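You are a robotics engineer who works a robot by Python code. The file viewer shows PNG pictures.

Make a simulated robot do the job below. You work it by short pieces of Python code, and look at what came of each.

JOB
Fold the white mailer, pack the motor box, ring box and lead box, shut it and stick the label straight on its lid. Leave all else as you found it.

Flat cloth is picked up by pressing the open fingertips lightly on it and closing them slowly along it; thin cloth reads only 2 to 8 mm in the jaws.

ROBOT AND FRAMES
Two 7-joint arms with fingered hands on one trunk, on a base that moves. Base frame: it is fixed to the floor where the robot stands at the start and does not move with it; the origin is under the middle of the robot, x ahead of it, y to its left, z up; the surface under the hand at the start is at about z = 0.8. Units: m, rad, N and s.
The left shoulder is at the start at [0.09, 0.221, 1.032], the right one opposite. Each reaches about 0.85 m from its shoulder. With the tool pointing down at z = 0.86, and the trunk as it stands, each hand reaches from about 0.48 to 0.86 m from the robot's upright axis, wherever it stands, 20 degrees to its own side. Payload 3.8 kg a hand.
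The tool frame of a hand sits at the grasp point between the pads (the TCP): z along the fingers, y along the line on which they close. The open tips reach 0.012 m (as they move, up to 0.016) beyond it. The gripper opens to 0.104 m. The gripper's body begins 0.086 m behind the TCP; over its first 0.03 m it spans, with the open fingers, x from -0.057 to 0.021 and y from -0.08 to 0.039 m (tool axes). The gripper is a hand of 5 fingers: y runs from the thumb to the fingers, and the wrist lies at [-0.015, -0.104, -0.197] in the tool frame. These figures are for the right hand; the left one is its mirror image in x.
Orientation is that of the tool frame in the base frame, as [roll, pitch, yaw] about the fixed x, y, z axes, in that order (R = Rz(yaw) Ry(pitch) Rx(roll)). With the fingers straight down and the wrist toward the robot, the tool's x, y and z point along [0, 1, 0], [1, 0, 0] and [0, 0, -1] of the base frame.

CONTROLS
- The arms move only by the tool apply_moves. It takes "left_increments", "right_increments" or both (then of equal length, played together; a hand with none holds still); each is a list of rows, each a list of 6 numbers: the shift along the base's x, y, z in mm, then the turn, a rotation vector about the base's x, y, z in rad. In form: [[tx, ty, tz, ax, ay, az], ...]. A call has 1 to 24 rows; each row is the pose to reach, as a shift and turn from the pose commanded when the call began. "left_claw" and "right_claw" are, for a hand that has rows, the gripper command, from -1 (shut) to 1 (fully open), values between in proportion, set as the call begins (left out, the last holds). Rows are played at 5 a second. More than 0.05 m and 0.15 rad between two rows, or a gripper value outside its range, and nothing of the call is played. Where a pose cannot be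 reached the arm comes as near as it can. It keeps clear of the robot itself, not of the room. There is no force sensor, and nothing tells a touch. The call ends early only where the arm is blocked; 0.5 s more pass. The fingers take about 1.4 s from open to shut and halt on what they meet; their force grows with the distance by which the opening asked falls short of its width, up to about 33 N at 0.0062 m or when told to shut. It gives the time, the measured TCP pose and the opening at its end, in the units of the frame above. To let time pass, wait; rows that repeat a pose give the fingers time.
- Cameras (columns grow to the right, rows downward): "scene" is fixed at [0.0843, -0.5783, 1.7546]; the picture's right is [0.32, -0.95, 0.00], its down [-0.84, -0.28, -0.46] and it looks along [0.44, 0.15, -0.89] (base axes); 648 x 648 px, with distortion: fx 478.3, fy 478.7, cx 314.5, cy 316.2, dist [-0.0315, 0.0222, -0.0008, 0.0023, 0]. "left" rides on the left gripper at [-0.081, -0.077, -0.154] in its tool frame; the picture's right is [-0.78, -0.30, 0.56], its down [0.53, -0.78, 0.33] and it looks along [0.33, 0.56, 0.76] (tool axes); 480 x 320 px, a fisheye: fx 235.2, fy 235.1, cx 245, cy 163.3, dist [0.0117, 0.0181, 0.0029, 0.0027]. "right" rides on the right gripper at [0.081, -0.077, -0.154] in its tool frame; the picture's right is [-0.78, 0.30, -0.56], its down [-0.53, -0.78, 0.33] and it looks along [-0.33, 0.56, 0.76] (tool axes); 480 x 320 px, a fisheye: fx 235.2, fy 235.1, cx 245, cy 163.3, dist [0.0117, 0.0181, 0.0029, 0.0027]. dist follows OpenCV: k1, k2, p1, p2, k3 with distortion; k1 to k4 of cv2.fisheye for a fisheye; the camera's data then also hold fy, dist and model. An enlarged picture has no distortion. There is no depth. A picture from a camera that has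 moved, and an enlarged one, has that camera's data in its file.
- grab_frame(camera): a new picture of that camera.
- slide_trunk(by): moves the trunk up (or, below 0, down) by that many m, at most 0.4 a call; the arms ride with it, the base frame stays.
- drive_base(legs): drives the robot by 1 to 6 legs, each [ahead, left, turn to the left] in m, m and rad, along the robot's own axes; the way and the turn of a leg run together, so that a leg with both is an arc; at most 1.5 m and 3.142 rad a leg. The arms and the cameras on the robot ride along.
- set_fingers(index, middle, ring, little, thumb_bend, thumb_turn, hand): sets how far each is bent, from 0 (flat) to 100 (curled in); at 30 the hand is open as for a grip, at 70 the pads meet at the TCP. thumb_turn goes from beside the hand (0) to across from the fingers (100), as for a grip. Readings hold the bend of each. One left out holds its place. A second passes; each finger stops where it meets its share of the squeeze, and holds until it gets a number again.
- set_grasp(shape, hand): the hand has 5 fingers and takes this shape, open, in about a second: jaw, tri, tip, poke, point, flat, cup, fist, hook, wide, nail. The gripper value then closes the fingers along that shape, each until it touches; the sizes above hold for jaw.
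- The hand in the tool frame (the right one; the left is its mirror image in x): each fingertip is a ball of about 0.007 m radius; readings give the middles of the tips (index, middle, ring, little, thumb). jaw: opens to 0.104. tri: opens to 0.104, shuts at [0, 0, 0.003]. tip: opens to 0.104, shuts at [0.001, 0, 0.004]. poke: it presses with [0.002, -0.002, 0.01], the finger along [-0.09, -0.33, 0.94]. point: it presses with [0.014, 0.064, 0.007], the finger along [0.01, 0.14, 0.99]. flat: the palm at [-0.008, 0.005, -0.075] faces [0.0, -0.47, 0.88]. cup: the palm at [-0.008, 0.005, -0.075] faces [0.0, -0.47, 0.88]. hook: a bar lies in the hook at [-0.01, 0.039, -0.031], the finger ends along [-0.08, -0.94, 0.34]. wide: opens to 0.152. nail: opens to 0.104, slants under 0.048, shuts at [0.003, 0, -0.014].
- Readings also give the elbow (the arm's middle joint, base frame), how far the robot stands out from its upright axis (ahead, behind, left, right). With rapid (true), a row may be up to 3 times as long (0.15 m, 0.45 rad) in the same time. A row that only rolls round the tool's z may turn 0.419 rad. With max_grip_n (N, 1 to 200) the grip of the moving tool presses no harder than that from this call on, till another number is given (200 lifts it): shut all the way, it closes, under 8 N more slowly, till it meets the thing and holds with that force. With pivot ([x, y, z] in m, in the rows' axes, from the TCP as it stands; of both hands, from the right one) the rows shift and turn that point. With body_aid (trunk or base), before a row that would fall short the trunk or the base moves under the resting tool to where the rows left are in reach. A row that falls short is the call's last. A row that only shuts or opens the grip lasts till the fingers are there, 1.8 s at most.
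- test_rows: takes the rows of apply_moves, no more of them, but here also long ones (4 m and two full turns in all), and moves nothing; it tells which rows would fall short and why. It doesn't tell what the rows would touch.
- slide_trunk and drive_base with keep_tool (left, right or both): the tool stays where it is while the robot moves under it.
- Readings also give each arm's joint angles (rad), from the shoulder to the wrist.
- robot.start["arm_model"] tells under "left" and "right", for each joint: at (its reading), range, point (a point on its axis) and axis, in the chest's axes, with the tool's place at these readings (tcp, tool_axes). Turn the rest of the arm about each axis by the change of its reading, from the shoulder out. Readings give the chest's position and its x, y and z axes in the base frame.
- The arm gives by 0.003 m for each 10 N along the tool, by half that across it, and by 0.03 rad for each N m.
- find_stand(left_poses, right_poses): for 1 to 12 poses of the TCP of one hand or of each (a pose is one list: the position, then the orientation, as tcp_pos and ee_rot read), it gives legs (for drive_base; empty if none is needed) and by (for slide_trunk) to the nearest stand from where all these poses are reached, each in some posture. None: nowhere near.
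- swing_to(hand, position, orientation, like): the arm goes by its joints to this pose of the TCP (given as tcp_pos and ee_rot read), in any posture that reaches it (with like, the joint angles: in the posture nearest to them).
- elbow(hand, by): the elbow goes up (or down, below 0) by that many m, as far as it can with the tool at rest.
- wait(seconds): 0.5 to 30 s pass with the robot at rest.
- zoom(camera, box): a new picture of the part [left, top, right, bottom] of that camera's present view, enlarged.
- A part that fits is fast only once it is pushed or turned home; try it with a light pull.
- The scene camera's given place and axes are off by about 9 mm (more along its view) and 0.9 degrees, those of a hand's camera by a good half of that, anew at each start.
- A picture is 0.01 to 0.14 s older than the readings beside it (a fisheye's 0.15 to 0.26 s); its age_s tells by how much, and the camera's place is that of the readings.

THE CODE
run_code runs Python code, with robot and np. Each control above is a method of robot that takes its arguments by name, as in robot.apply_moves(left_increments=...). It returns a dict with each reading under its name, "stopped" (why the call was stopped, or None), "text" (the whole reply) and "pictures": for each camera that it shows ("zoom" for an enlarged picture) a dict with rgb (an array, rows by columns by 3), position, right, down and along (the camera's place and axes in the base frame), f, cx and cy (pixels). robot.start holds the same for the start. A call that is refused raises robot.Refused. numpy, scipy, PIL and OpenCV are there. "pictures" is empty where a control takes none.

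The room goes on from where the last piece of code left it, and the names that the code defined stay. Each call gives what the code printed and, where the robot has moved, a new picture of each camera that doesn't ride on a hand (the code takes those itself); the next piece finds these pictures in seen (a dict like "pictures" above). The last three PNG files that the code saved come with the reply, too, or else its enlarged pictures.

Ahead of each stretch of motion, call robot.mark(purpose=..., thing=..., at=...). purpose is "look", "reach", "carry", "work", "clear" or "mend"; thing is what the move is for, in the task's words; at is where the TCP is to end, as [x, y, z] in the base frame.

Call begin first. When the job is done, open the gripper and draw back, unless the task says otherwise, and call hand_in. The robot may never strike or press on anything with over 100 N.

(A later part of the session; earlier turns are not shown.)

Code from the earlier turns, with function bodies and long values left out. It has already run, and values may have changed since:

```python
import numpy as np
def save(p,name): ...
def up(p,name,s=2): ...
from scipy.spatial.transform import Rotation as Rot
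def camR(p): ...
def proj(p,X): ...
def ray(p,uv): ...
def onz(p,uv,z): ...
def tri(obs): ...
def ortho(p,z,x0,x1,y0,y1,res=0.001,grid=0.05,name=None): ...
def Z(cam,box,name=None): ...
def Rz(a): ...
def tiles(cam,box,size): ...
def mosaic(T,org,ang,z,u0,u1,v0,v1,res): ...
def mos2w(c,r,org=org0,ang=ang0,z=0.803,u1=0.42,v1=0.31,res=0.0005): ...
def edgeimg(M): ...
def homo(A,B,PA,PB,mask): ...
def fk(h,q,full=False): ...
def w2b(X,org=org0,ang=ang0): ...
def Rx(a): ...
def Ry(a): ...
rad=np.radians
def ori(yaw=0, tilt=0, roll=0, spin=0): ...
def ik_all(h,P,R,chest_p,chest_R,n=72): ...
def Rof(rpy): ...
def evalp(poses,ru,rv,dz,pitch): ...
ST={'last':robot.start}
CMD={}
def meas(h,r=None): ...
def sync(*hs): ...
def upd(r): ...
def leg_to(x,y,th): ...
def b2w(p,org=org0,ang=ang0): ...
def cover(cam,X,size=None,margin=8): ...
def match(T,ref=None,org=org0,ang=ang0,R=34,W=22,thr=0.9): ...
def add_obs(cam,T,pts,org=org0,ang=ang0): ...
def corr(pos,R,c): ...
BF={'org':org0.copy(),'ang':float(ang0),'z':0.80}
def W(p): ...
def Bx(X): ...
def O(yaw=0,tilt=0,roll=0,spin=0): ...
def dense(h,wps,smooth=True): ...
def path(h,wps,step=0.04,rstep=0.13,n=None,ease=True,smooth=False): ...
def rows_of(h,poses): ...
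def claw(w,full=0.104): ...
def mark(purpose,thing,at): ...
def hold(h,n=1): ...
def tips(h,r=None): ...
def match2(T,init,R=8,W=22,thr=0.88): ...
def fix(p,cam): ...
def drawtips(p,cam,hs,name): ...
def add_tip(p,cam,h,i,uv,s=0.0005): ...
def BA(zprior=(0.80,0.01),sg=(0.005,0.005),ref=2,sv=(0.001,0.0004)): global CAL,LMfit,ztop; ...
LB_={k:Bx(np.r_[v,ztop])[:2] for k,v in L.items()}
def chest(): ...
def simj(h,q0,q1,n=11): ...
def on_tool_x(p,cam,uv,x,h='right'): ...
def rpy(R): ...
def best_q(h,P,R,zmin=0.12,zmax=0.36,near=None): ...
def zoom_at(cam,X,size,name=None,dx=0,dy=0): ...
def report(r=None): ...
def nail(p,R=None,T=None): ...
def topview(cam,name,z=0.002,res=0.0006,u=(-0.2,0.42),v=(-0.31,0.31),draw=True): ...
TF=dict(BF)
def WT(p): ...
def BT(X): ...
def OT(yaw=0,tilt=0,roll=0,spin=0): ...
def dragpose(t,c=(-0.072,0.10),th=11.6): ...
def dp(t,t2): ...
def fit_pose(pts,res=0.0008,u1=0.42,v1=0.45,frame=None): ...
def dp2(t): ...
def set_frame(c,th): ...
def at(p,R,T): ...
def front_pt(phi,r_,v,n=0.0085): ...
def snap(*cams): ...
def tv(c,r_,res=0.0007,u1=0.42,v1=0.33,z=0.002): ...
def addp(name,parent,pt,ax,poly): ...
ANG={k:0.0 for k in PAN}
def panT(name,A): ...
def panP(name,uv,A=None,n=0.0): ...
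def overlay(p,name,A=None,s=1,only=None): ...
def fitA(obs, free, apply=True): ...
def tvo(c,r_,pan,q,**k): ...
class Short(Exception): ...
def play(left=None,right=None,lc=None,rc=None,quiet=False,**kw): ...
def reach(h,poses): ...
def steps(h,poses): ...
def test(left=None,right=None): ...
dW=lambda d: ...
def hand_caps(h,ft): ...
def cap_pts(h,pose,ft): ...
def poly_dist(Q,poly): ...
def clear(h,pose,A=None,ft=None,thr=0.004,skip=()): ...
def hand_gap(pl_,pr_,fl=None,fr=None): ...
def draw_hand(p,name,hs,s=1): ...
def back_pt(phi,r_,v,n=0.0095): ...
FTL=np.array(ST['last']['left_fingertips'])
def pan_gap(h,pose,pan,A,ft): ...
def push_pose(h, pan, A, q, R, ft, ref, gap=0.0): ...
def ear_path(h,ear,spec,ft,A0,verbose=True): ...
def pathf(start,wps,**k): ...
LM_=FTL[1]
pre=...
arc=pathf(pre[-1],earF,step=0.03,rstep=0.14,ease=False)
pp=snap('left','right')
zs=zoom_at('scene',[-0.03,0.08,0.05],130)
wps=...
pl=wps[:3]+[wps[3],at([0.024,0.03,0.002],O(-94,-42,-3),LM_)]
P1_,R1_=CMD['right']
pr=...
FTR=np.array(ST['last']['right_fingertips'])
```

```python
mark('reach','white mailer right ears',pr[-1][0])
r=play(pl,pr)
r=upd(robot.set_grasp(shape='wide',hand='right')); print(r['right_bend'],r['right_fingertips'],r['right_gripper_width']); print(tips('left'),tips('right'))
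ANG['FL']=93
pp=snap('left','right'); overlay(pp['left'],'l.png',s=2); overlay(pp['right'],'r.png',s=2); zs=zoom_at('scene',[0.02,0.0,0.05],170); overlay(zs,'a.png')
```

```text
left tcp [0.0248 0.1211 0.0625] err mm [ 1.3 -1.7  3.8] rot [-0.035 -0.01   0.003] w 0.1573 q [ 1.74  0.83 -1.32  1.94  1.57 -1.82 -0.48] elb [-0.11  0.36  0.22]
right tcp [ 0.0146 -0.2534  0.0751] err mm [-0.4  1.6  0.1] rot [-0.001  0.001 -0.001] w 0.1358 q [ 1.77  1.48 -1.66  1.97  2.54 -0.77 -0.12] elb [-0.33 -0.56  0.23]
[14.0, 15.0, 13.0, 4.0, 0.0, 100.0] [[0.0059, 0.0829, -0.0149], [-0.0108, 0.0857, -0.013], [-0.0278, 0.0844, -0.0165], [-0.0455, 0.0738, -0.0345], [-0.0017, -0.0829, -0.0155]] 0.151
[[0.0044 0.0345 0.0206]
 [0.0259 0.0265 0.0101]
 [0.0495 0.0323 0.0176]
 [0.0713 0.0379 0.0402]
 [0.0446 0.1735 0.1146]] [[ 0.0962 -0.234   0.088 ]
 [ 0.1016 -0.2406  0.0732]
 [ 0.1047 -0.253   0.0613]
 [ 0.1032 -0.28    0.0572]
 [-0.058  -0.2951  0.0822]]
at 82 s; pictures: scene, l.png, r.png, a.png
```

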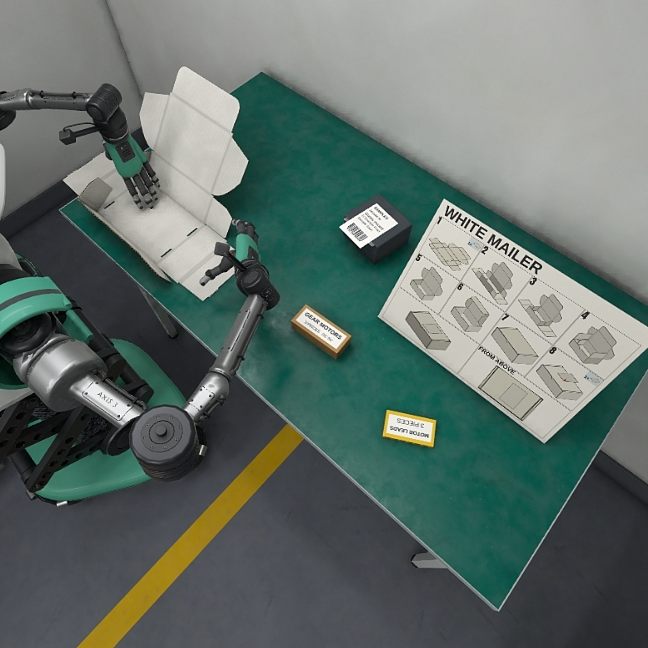

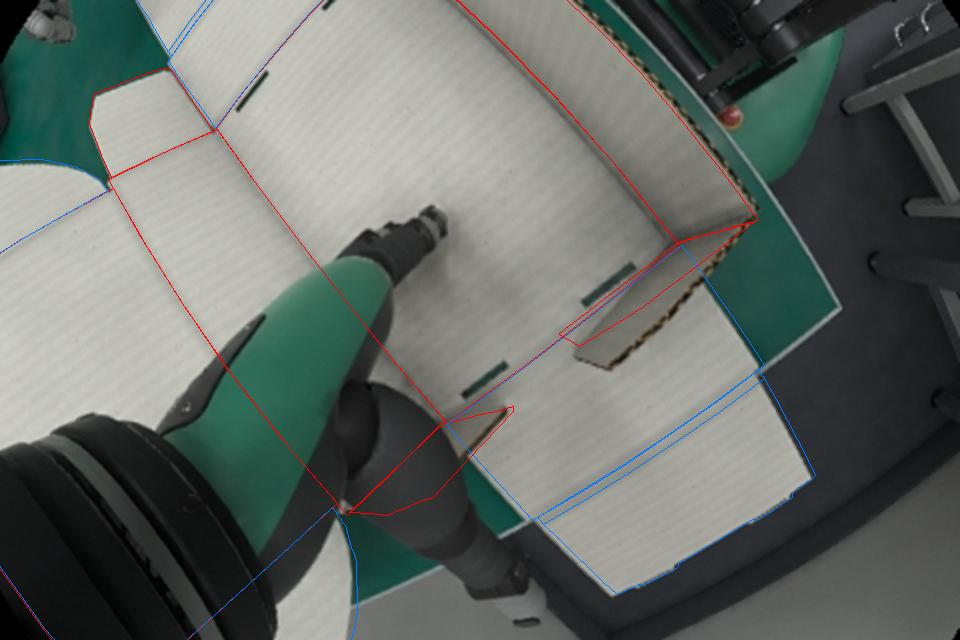

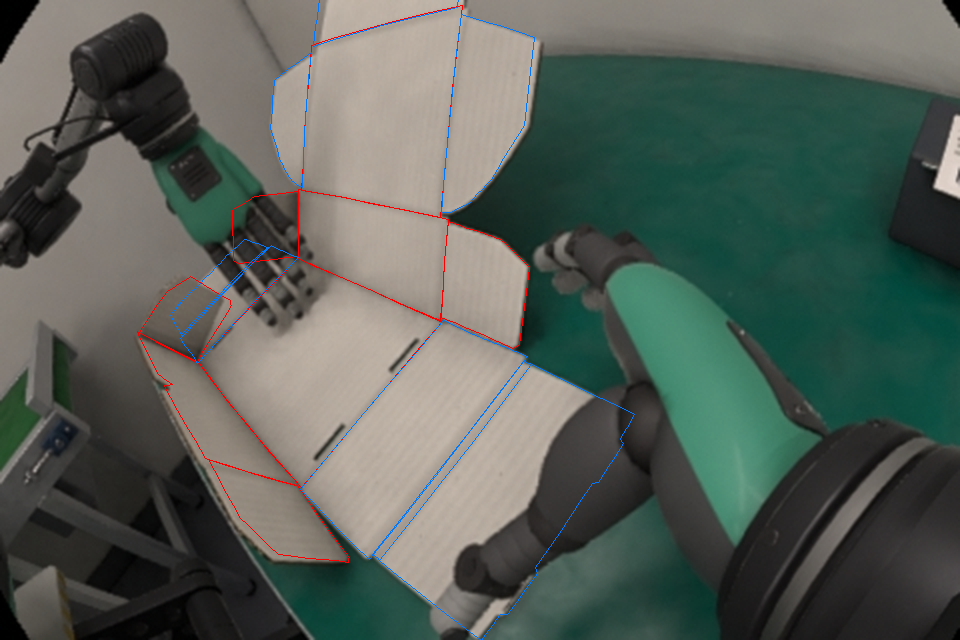

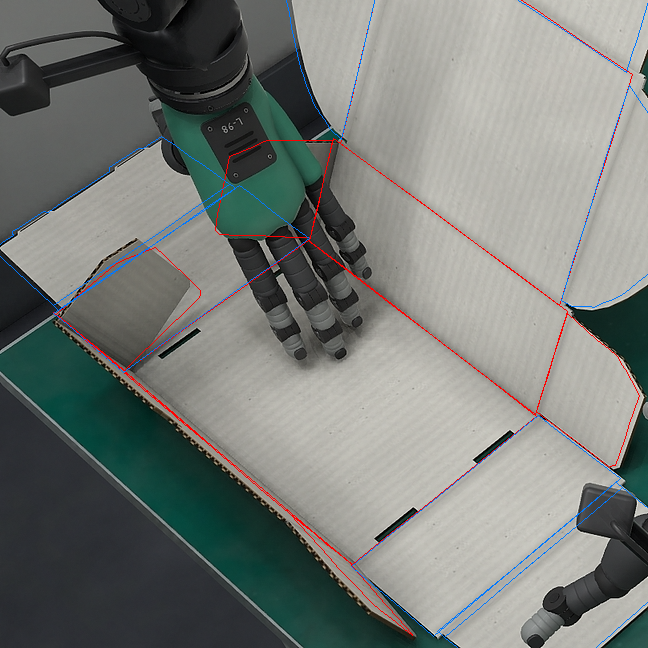

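```python
pL=pp['left']; pR=pp['right']
ob=[(zs,(179,344),'base',(-.042,.115)),(zs,(493,447),'base',(.042,-.115)),(zs,(397,523),'base',(-.042,-.115)),(zs,(164,138),'IL',(.074,.284)),(pL,(304,183.5),'FL',(-.1397,.194)),(zs,(135,240),'FL',(-.1397,.194)),(zs,(56,320),'F',(-.1578,.119)),(zs,(412,634),'FR',(-.087,-.194)),(zs,(643,394),'BR',(.1397,-.194)),(zs,(571,312),'B',(.1578,-.119)),(pR,(270,20),'DR',(.2825,-.1797))]
fitA(ob,['du','dv','th','B','F','FL','FR','DR'])
FTR=np.array(ST['last']['right_fingertips']); RM=FTR[1]
E=[([0.135,-0.215,0.052],(24,0,57),dict()),([0.143,-0.185,0.043],(24,0,58),dict()),([0.143,-0.162,0.04],(24,0,58),dict()),
([0.105,-0.160,0.042],(25,0,58),dict(B=66,BR=14)),([0.075,-0.156,0.043],(25,0,58),dict(B=73,BR=32)),([0.05,-0.150,0.043],(24,0,58),dict(B=79,BR=50)),([0.047,-0.150,0.043],(16,0,58),dict(B=79,BR=52)),([0.047,-0.150,0.043],(8,0,58),dict(B=79,BR=52)),([0.05,-0.150,0.043],(1,0,58),dict(B=79,BR=50))]
ent=[at(p,O(*o),RM) for p,o,_ in E]
for (p,o,a),q in zip(E,ent):
    A=dict(ANG,**a); print(clear('right',q,A,FTR,thr=0.008),'| thumb',Bx(q[0]+q[1]@FTR[4]).round(3),'| L',clear('left',meas('left'),A,skip=('base',)),reach('right',[q]))
pr=path('right',ent,step=0.03,rstep=0.12,ease=False); test(None,pr); print(len(pr))
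```

```text
{'du': 1.2, 'dv': -2.0, 'th': 0.1, 'B': 53.7, 'F': 72.6, 'FL': 82.2, 'FR': -7.6, 'DR': -1.8} res mm [0.8 0.8 0.9 0.7 0.5 1.8 2.4 2.8 0.6 0.5 1.7]
frame in T [-0.0514  0.0878  0.0007] 3.8866029895418492
 | thumb [-0.02  -0.281  0.061] | L table:m3+3 [0.4414]
 | thumb [-0.012 -0.251  0.052] | L table:m3+3 [0.4416]
BR:i2+5 | thumb [-0.012 -0.228  0.049] | L table:m3+3 [0.4353]
BR:i2-7 | thumb [-0.049 -0.229  0.051] | L table:m3+3 [0.4032]
BR:i2-10 | thumb [-0.079 -0.225  0.052] | L table:m3+3 [0.3743]
BR:m3-9 | thumb [-0.105 -0.216  0.052] | L table:m3+3 [0.3455]
FR:t3-1 BR:i2-10 | thumb [-0.116 -0.194  0.052] | L table:m3+3 [0.3106]
FR:t2-0 BR:i2-10 | thumb [-0.12  -0.171  0.052] | L table:m3+3 [0.2803]
FR:t2-5 BR:m3-9 | thumb [-0.119 -0.15   0.052] | L table:m3+3 [0.2592]
right d 0.259..0.441 step 0.030 0.119 every row is in reach
10
at 82 s; pictures: scene
```

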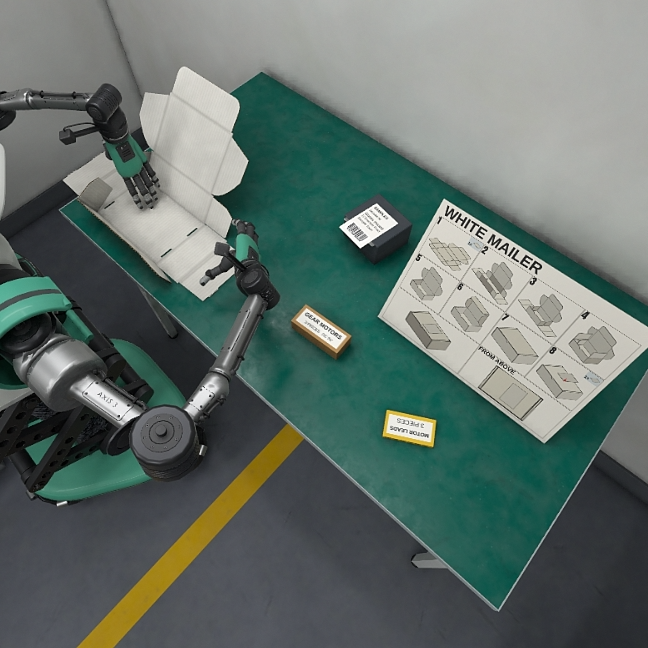

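```python
E=[([0.135,-0.215,0.052],(24,0,57)),([0.143,-0.185,0.042],(24,0,58)),([0.143,-0.162,0.038],(24,0,58)),([0.105,-0.160,0.039],(25,0,58)),([0.075,-0.155,0.039],(25,0,58)),([0.043,-0.147,0.038],(24,0,58)),([0.041,-0.146,0.037],(16,0,58)),([0.045,-0.147,0.039],(7,0,58))]
pr=path('right',[at(p,O(*o),RM) for p,o in E],step=0.028,rstep=0.11,ease=False); test(None,pr)
mark('work','white mailer front and back walls',pr[-1][0])
r=play(None,pr); print(tips('right'))
ANG.update(B=79,BR=52)
pp=snap('left','right'); overlay(pp['left'],'l.png',s=2); overlay(pp['right'],'r.png',s=2); zs=zoom_at('scene',[0.0,-0.05,0.05],150); overlay(zs,'a.png')
```

```text
right d 0.276..0.441 step 0.028 0.110 every row is in reach
left tcp [0.0236 0.1225 0.0632] err mm [ 1.  -2.2  4.5] rot [-0.029 -0.01   0.004] w 0.1564 q [ 1.75  0.83 -1.32  1.94  1.57 -1.83 -0.48] elb [-0.11  0.36  0.22]
right tcp [-0.0443 -0.1393  0.0406] err mm [-2.2  1.5 -0.7] rot [ 0.005 -0.004  0.004] w 0.1519 q [ 1.7   1.51 -1.81  2.43  1.59 -0.2   0.85] elb [-0.34 -0.56  0.22]
[[ 0.0377 -0.1372  0.0542]
 [ 0.04   -0.1457  0.0388]
 [ 0.0431 -0.1572  0.0267]
 [ 0.0391 -0.1843  0.0221]
 [-0.1262 -0.1624  0.0479]]
at 85 s; pictures: scene, l.png, r.png, a.png
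```

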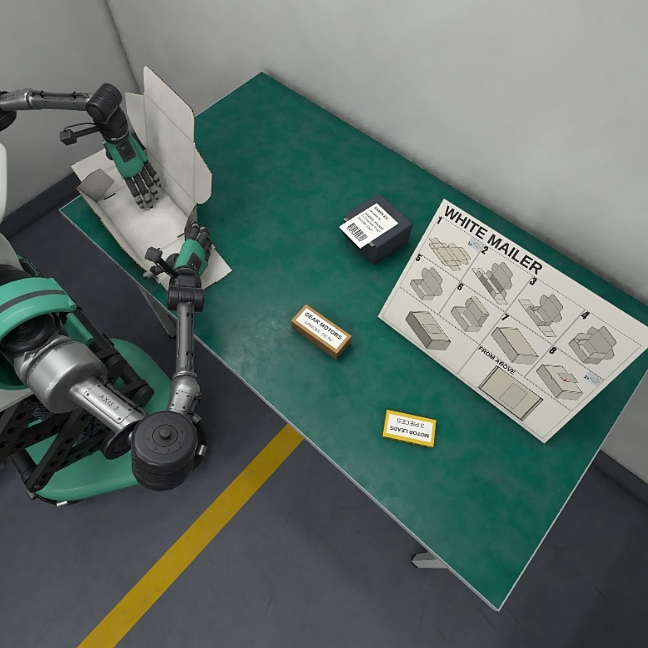

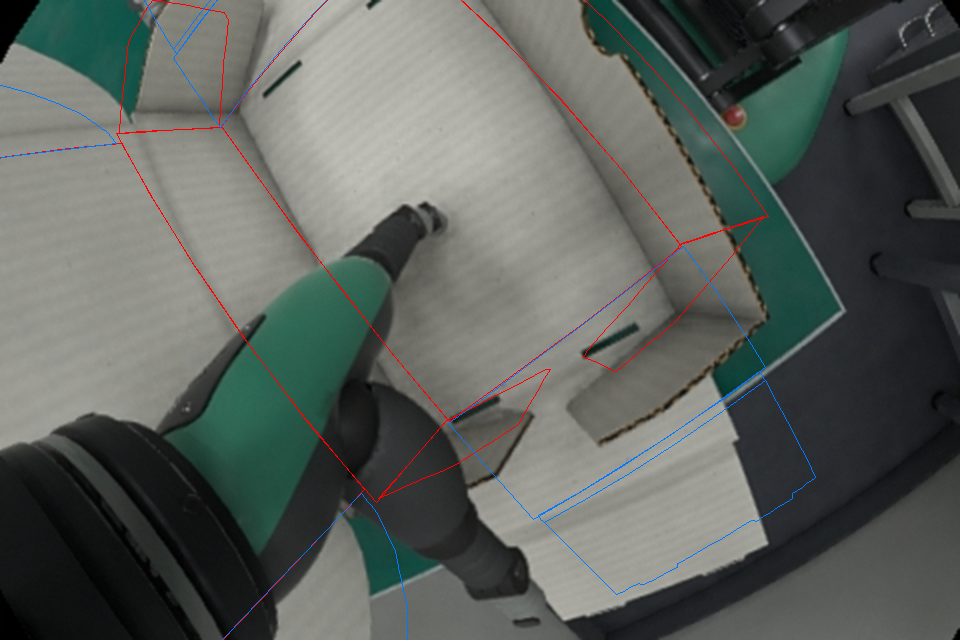

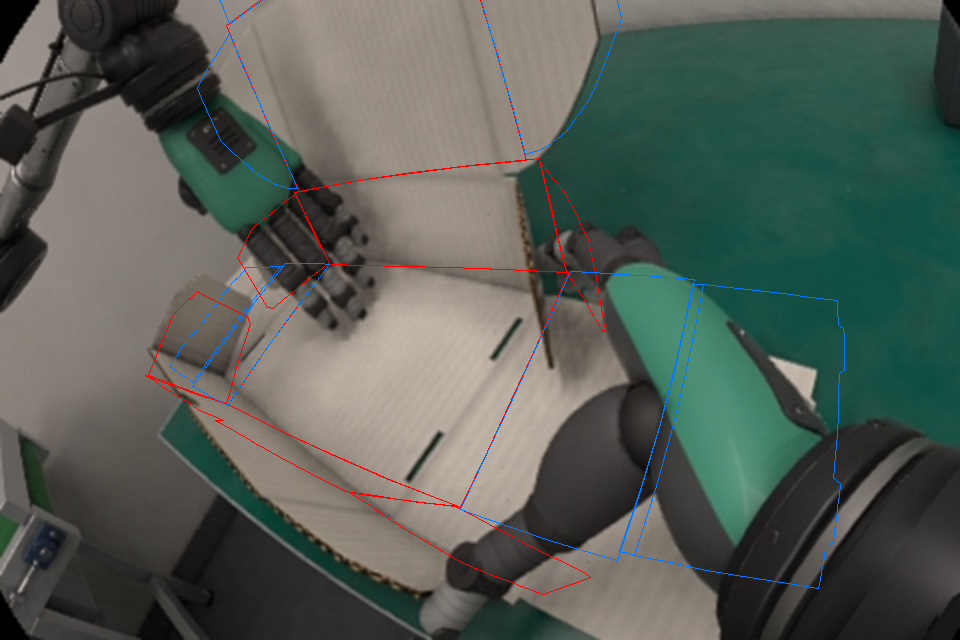

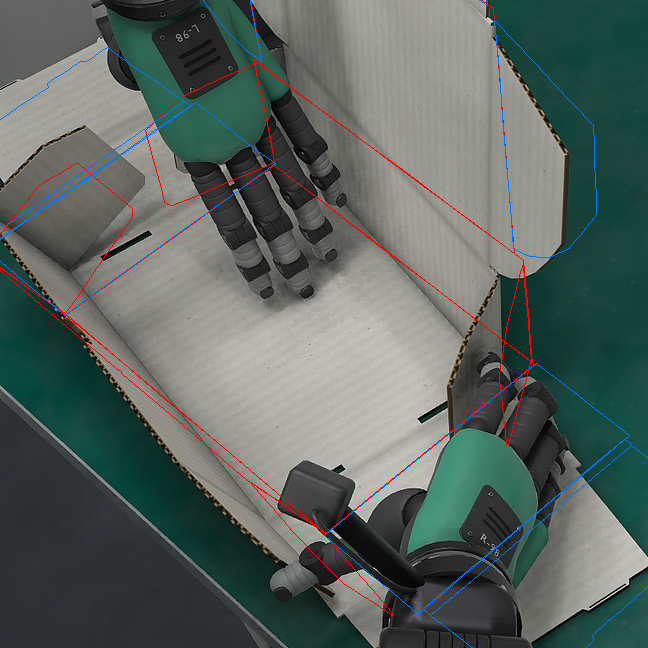

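```python
zt=zoom_at('right',tips('right')[4],110,'b.png'); zs2=zoom_at('scene',tips('right')[4],70,'c.png')
pL=pp['left']; pR=pp['right']
ob=[(zs,(126,245),'base',(-.042,.115)),(pR,(253,169.5),'base',(.042,-.115)),(pR,(212.5,228),'base',(-.042,-.115)),(pL,(305,170),'base',(-.042,.115)),(pL,(141,39.5),'base',(.042,-.115)),(pL,(383,272),'IL',(-.074,.284)),(pL,(300,221),'FL',(-.1397,.194)),(zs,(84,127),'FL',(-.1397,.194)),(pL,(383,160),'F',(-.1578,.119)),(pR,(75,175),'F',(-.1578,.119)),(zs,(333,595),'FR',(-.087,-.194)),(zs,(498,277),'B',(.1578,-.119)),(pR,(254,88),'B',(.1578,-.119)),(pL,(66,60),'B',(.1578,-.119)),(pR,(275.5,183),'BR',(.087,-.194)),(zs,(566,154),'DR',(.2825,-.1797))]
fitA(ob,['du','dv','th','B','F','FL','FR','BR','DR'])
print(tips('right')); print(clear('right',meas('right'),thr=0.01))
overlay(zs,'a.png')
```

```text
{'du': 1.1, 'dv': 18.4, 'th': -9.1, 'B': 77.9, 'F': 71.6, 'FL': 84.1, 'FR': 4.0, 'BR': 54.7, 'DR': -5.8} res mm [0.6 3.  2.8 2.  2.8 1.6 0.3 0.9 3.4 1.8 0.7 2.  6.8 3.5 0.2 1.9]
frame in T [-0.0515  0.1062  0.0007] -5.197245279748019
[[ 0.0607 -0.1479  0.0542]
 [ 0.0643 -0.1559  0.0388]
 [ 0.0692 -0.1667  0.0267]
 [ 0.0695 -0.1941  0.0221]
 [-0.0972 -0.1986  0.0479]]
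FR:t3-1 BR:i3-2
at 85 s; pictures: b.png, c.png, a.png
```

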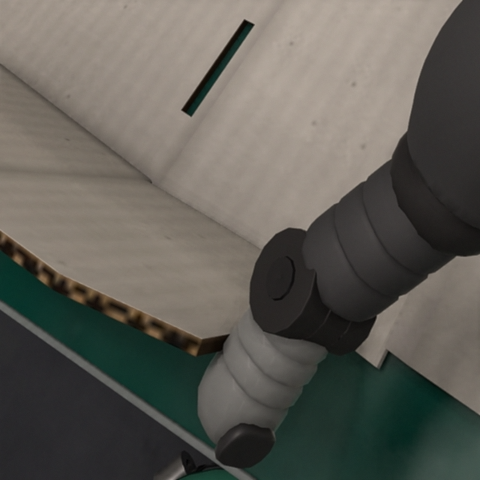

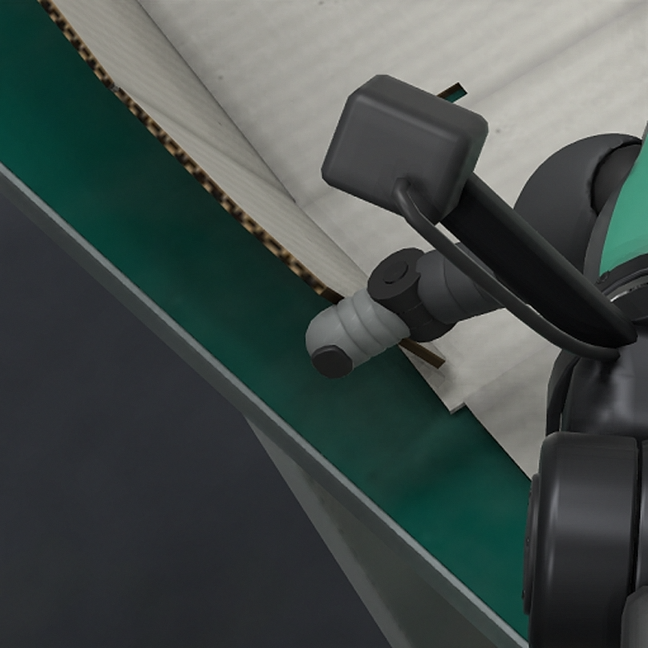

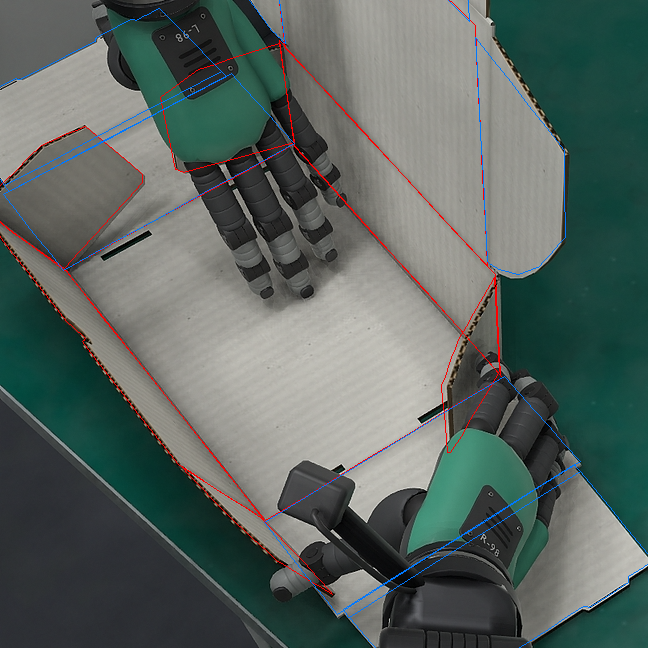

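```python
mark('reach','white mailer front and back walls',W([0,-0.14,0.045]))
old={h:(meas(h),CMD[h]) for h in ('left','right')}
r=upd(robot.drive_base(legs=[[-0.06,0,0]],keep_tool='both')); print(r['text'][:300]); report()
print(tips('left'),tips('right'))
zt=zoom_at('right',tips('right')[4],110,'b.png'); zs=zoom_at('scene',[0.0,-0.05,0.05],150); overlay(zs,'a.png')
```

```text
clock: 87.8
left_tcp_pos: [0.7698, 0.1772, 0.8629]
left_ee_rot: [-2.439, 0.047, -0.476]
left_gripper_width: 0.1564
left_shape: fingers
left_bend: [1.0, 0.0, 0.0, 0.0, 15.0, 100.0]
left_fingertips: [[-0.0122, 0.0961, -0.0252], [0.012, 0.1056, -0.0174], [0.0329, 0.0966, -0.0234], [0.0532, 0.0759, -0.0
left tcp [0.0054 0.1062 0.064 ] err mm [ 1.  -2.2  5.3] rot [-0.03  -0.008 -0.   ] w 0.1564 q [ 1.75  0.71 -1.33  1.67  1.52 -1.82 -0.63] elb [-0.2   0.29  0.22]
right tcp [-0.0173 -0.1624  0.0407] err mm [ 0.2  1.6 -0.6] rot [ 0.001 -0.005 -0.001] w 0.1518 q [ 1.7   1.34 -1.77  2.22  1.86 -0.22  0.64] elb [-0.26 -0.61  0.22]
[[-0.0012  0.0157  0.0217]
 [ 0.0225  0.0155  0.0085]
 [ 0.0435  0.0203  0.0179]
 [ 0.0642  0.0293  0.0404]
 [ 0.0167  0.1591  0.1147]] [[ 0.0635 -0.1476  0.0539]
 [ 0.067  -0.1558  0.0391]
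 [ 0.0718 -0.1668  0.027 ]
 [ 0.072  -0.1942  0.0225]
 [-0.0936 -0.1978  0.0479]]
at 88 s; pictures: scene, b.png, a.png
```

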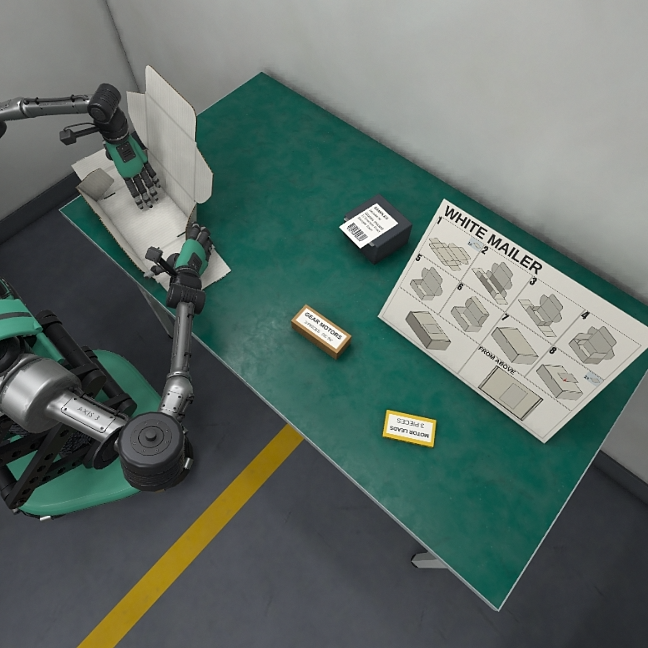

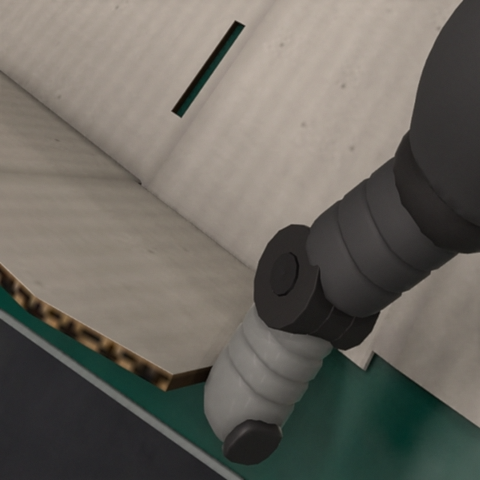

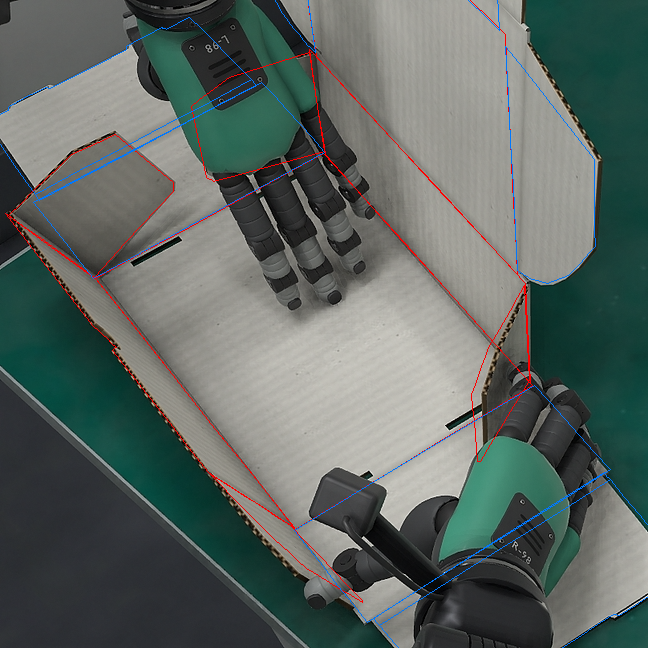

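```python
zt2=zoom_at('right',[-0.10,-0.15,0.06],150,'c.png')
ob=[(zt,(208,68),'base',(-.042,-.115)),(zt,(170,385),'FR',(-.1397,-.194)),(zt,(368,369),'OR',LB_['P4']),(zs,(157,251),'base',(-.042,.115)),(zs,(10,214),'F',(-.1578,.119)),(zs,(213,476),'F',(-.1578,-.119)),(zs,(447,426),'base',(.0255,-.115)),(zs,(526,283),'B',(.1578,-.119))]
A=fitA(ob,['du','dv','th','F','FR','B'])
print(tips('right')[4],[panP('FR',(-0.080-h_,-0.194)).round(4) for h_ in (0.007,0.05,0.06)])
overlay(zt,'b.png'); overlay(zt2,'c.png')
```

```text
{'du': -0.6, 'dv': 0.5, 'th': -0.6, 'F': 72.7, 'FR': -1.1, 'B': 76.2} res mm [3.  1.6 1.7 0.7 2.8 4.4 1.6 0.5]
frame in T [-0.052   0.1068  0.0007] -5.794383053307317
[-0.091  -0.1993  0.0479] [array([-0.0835, -0.194 ,  0.0073]), array([-0.0962, -0.194 ,  0.0483]), array([-0.0992, -0.194 ,  0.0579])]
at 88 s; pictures: b.png, c.png
```

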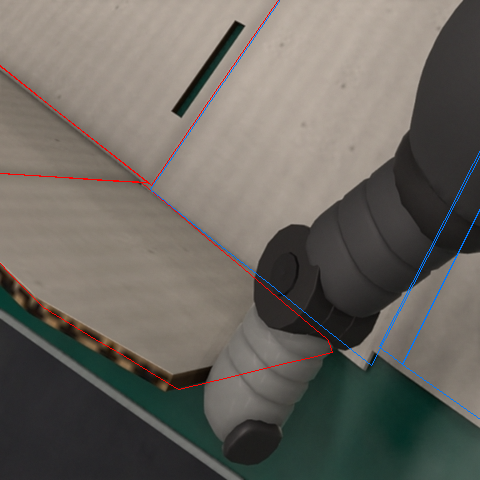

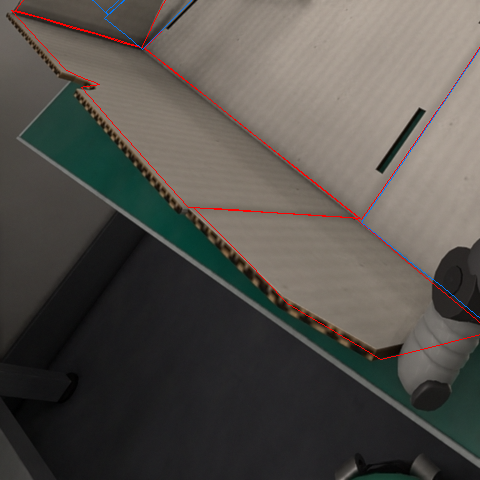

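```python
def rot_about(pose,center,axis,deg,shift=(0,0,0)):
    G=Rot.from_rotvec((Rz(BF['ang'])@np.array(axis,float))*rad(deg)).as_matrix(); c=W(center)
    return (G@(pose[0]-c)+c+dW(shift),G@pose[1])
FTR=np.array(ST['last']['right_fingertips']); c=tips('right')[0]
p1=rot_about(rot_about(CMD['right'],c,(0,1,0),-5),c,(0,0,1),2,(-0.003,0.001,0))
p2=rot_about(rot_about(CMD['right'],c,(0,1,0),-9.5),c,(0,0,1),3,(-0.017,0.005,0))
for p in (p1,p2): print(Bx(p[0]+FTR@p[1].T).round(3).tolist(),clear('right',p,dict(ANG,BR=60),FTR,thr=0.008),reach('right',[p]))
mark('mend','white mailer front and back walls',p2[0])
PLc,RLc=CMD['left']
r=play([(PLc+[0,0,-0.004],RLc)],[CMD['right'],p1,p2]); print(tips('right'))
zt=zoom_at('right',tips('right')[4]+[0,0.02,0.01],130); overlay(zt,'b.png'); zs=zoom_at('scene',[0.0,-0.05,0.05],150); overlay(zs,'a.png')
```

```text
[[0.063, -0.148, 0.054], [0.068, -0.156, 0.04], [0.074, -0.167, 0.028], [0.076, -0.194, 0.024], [-0.091, -0.205, 0.035]] FR:t3+2 BR:i3+2 [0.3334]
[[0.049, -0.144, 0.054], [0.055, -0.152, 0.04], [0.062, -0.162, 0.029], [0.065, -0.19, 0.025], [-0.102, -0.204, 0.023]] FR:t3+7 BR:i3-8 [0.3236]
left tcp [0.0062 0.1031 0.0617] err mm [ 2.3 -4.8  7. ] rot [-0.047 -0.017 -0.004] w 0.1564 q [ 1.74  0.71 -1.33  1.67  1.52 -1.81 -0.63] elb [-0.2   0.28  0.22]
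right tcp [-0.0266 -0.1636  0.0277] err mm [ 1.4  0.1 -0.4] rot [ 0.    -0.003  0.001] w 0.1519 q [ 1.5   1.37 -1.64  2.24  2.06 -0.13  0.21] elb [-0.27 -0.62  0.2 ]
[[ 0.0507 -0.1449  0.0533]
 [ 0.0562 -0.1517  0.0398]
 [ 0.0636 -0.1622  0.0287]
 [ 0.0663 -0.1895  0.0244]
 [-0.1007 -0.2039  0.0225]]
at 89 s; pictures: scene, b.png, a.png
```

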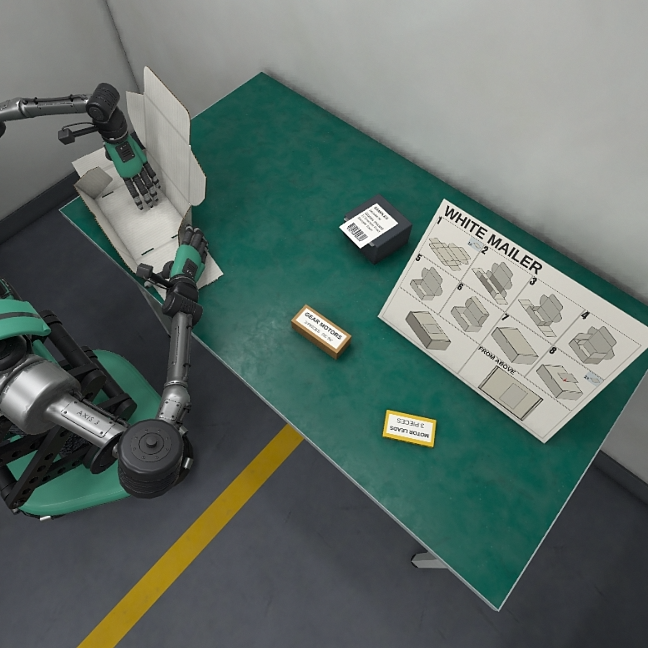

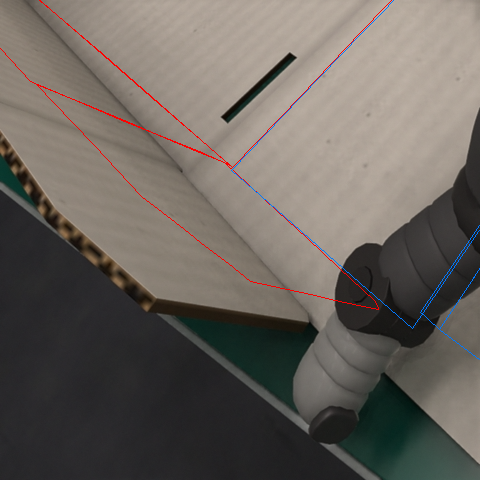

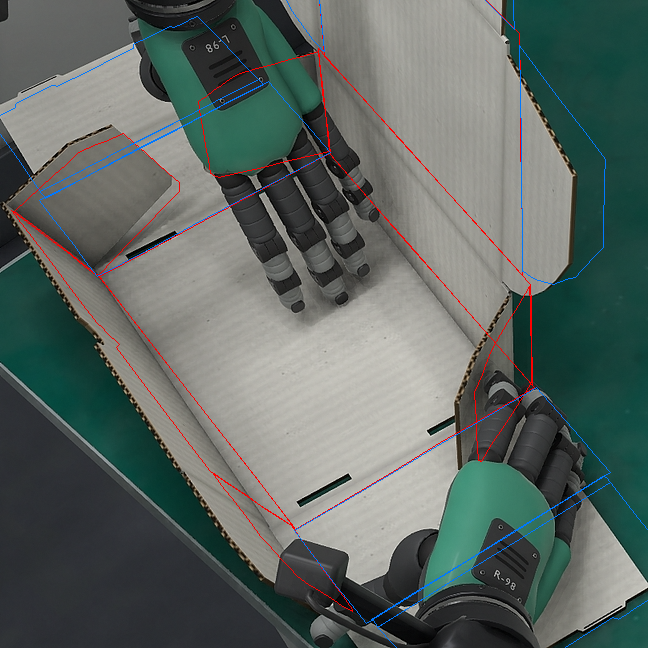

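```python
zr=zoom_at('right',[0.05,-0.135,0.04],130,'c.png'); pp=snap('left')
ob=[(zt,(259,88),'base',(-.042,-.115)),(zt,(151,305),'FR',(-.1397,-.194)),(zt,(308,325),'FR',(-.087,-.194)),(zs,(151,245),'base',(-.042,.115)),(zs,(324,490),'base',(-.042,-.115)),(zs,(5,205),'F',(-.1578,.119)),(zs,(429,432),'base',(.0255,-.115)),(zs,(510,293),'B',(.1578,-.119)),(zs,(458,401),'BR',(.1397,-.194)),(zs,(111,126),'FL',(-.1397,.194))]
A=fitA(ob,['du','dv','th','F','FR','B','BR','FL'])
print(tips('right'),[panP('FR',(-0.080-h_,-0.194)).round(4) for h_ in (0.007,0.022,0.05)])
print(pan_gap('right',meas('right'),'BR',ANG,FTR)); overlay(zr,'c.png'); overlay(pp['left'],'l.png',s=2)
```

```text
{'du': -6.4, 'dv': 7.1, 'th': -2.8, 'F': 71.3, 'FR': 0.9, 'B': 75.8, 'BR': 50.2, 'FL': 83.8} res mm [2.  1.5 1.2 1.1 0.8 4.  1.2 0.7 0.5 0.7]
frame in T [-0.0577  0.1145  0.0007] -8.563308907595035
[[ 0.0644 -0.149   0.0533]
 [ 0.0702 -0.1555  0.0398]
 [ 0.0781 -0.1657  0.0287]
 [ 0.0821 -0.1928  0.0244]
 [-0.084  -0.2153  0.0225]] [array([-0.0811, -0.194 ,  0.008 ]), array([-0.0859, -0.194 ,  0.0222]), array([-0.0949, -0.194 ,  0.0487])]
(np.float64(-0.004654262820360372), 'i3', array([ 0.1271, -0.1597, -0.0031]))
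at 89 s; pictures: c.png, l.png
```

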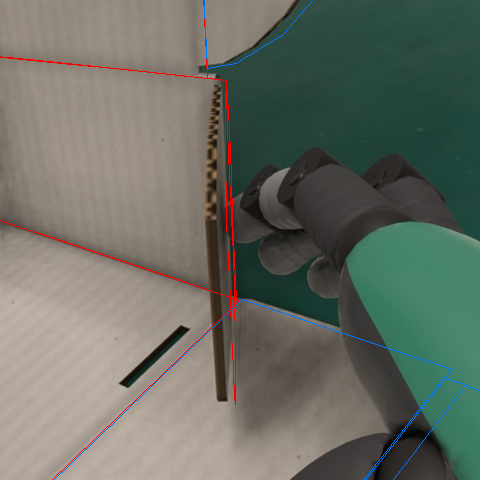

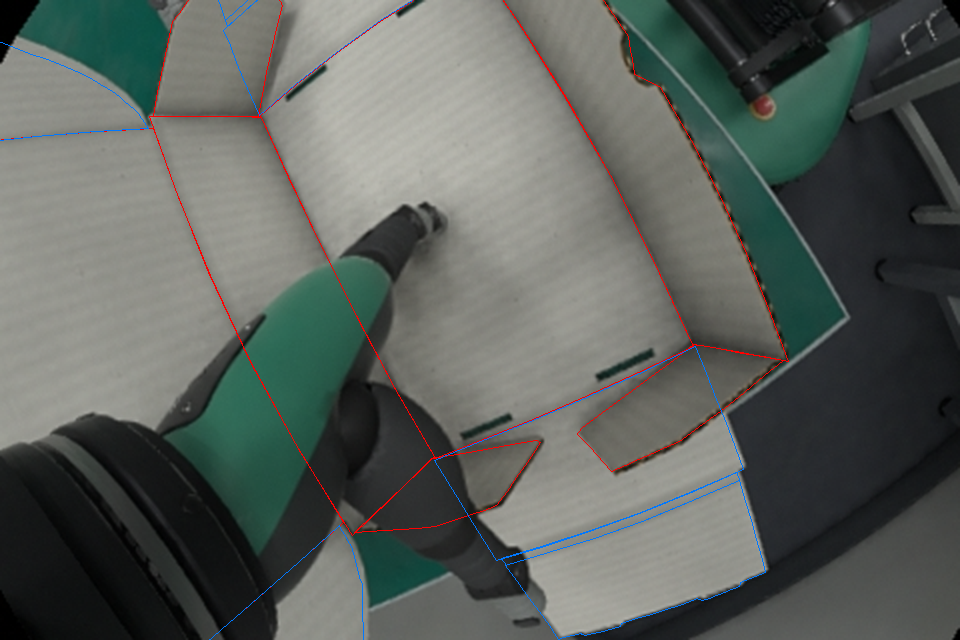

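```python
c=tips('right')[0]; sh=(-0.012,-0.009,0)
seq=[rot_about(CMD['right'],c,(0,0,1),a,np.array(sh)*k) for a,k in ((0,0.5),(-2,1),(-8,1),(-14,1),(-19,1))]
for p in seq: print(Bx(p[0]+FTR[[0,4]]@p[1].T).round(3).tolist(),clear('right',p,ANG,FTR,thr=0.008),reach('right',[p]))
test(None,seq)
r=play(None,seq); print(tips('right'))
zt=zoom_at('right',tips('right')[4]+[0,0.02,0.01],130); overlay(zt,'b.png'); zs=zoom_at('scene',[0.0,-0.05,0.05],150); overlay(zs,'a.png')
```

```text
[[0.056, -0.153, 0.054], [-0.091, -0.22, 0.023]] BR:i3-6 [0.3182]
[[0.05, -0.157, 0.054], [-0.1, -0.219, 0.023]] BR:i3-6 [0.3057]
[[0.05, -0.157, 0.054], [-0.105, -0.203, 0.023]] BR:i3-6 [0.2856]
[[0.05, -0.157, 0.054], [-0.109, -0.186, 0.023]] FR:t2+7 BR:i3-6 [0.2683]
[[0.051, -0.157, 0.054], [-0.111, -0.172, 0.023]] FR:t2+1 BR:i3-6 [0.2566]
right d 0.257..0.318 step 0.008 0.105 every row is in reach
left tcp [0.0078 0.099  0.0606] err mm [ 2.4 -2.2  5.9] rot [-0.04  -0.017  0.001] w 0.1564 q [ 1.75  0.71 -1.33  1.68  1.52 -1.82 -0.63] elb [-0.21  0.27  0.22]
right tcp [-0.0289 -0.1553  0.0276] err mm [-0.4 -1.2 -0.5] rot [ 0.005 -0.001  0.002] w 0.1512 q [ 0.08  0.87 -0.27  2.49  0.56 -0.64  1.27] elb [-0.33 -0.59  0.04]
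[[ 0.0508 -0.1571  0.0532]
 [ 0.054  -0.1669  0.0395]
 [ 0.0582 -0.179   0.0284]
 [ 0.0532 -0.206   0.0239]
 [-0.1126 -0.173   0.0226]]
at 92 s; pictures: scene, b.png, a.png
```

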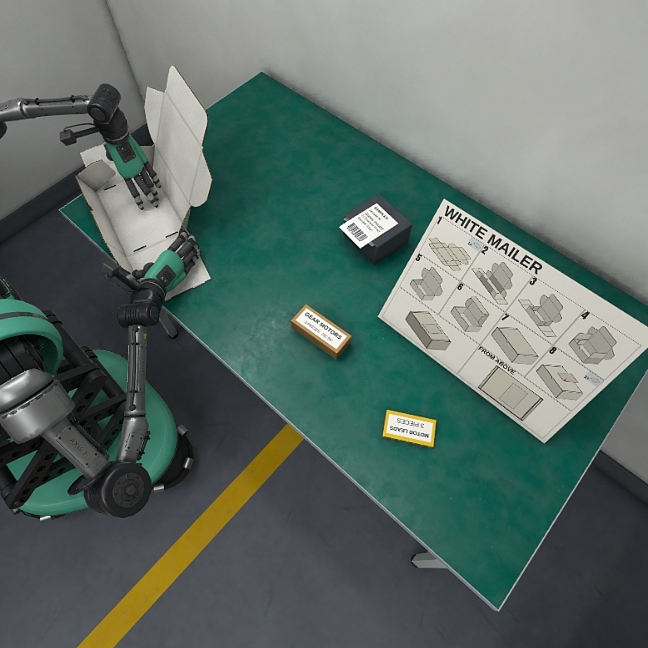

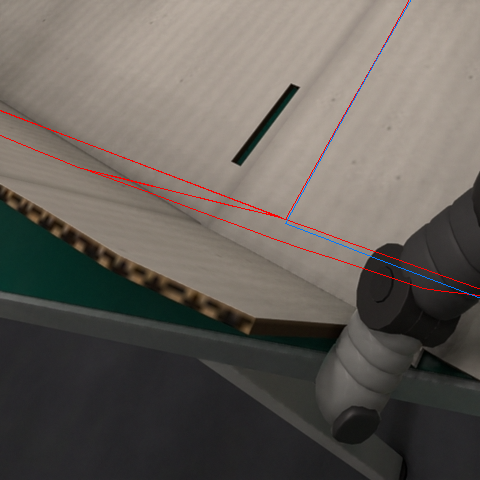

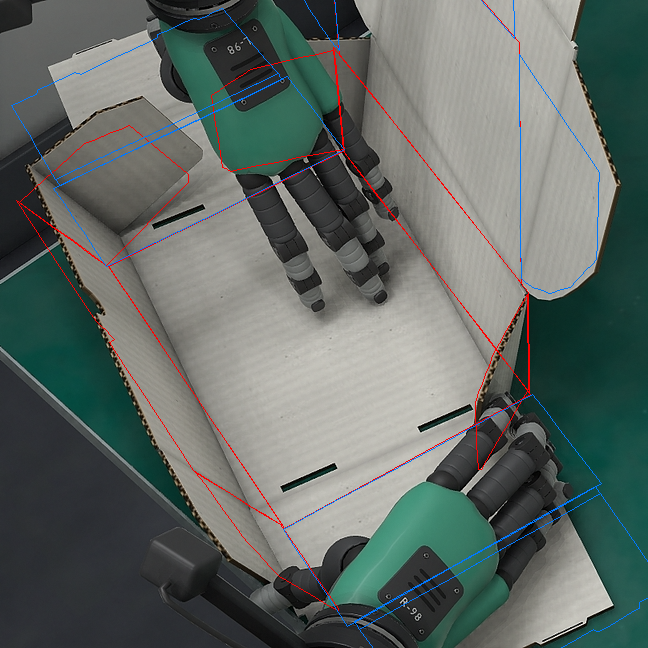

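```python
import inspect
print(ANG, BF, TF)
ps = snap('left','right')
p=robot.grab_frame(camera='scene')['pictures']['scene']
from PIL import Image
Image.fromarray(p['rgb']).resize((1296,1296),Image.LANCZOS).save('s.png')
```

```text
{'base': 0.0, 'F': 71.27741292329472, 'B': 75.75623682573404, 'lid': -0.49487688470589675, 'tuck': 0.29418508281925765, 'FL': 83.81866849509832, 'BL': 84.71969079804123, 'DL': 9.168640428576117, 'OL': 0.0, 'SL': 0.0, 'IL': 0.0, 'FR': 0.8938896432956536, 'BR': 50.22741403669396, 'DR': -5.832821816026015, 'OR': 0.0, 'SR': 0.0, 'IR': 0.0} {'org': array([0.707 , 0.1003]), 'ang': -0.6193356763682949, 'z': 0.7989377799697717} {'org': array([ 0.7066, -0.0279]), 'ang': -0.4698777410654027, 'z': 0.7982377799697716}
at 92 s; pictures: l.png, r.png, s.png
```

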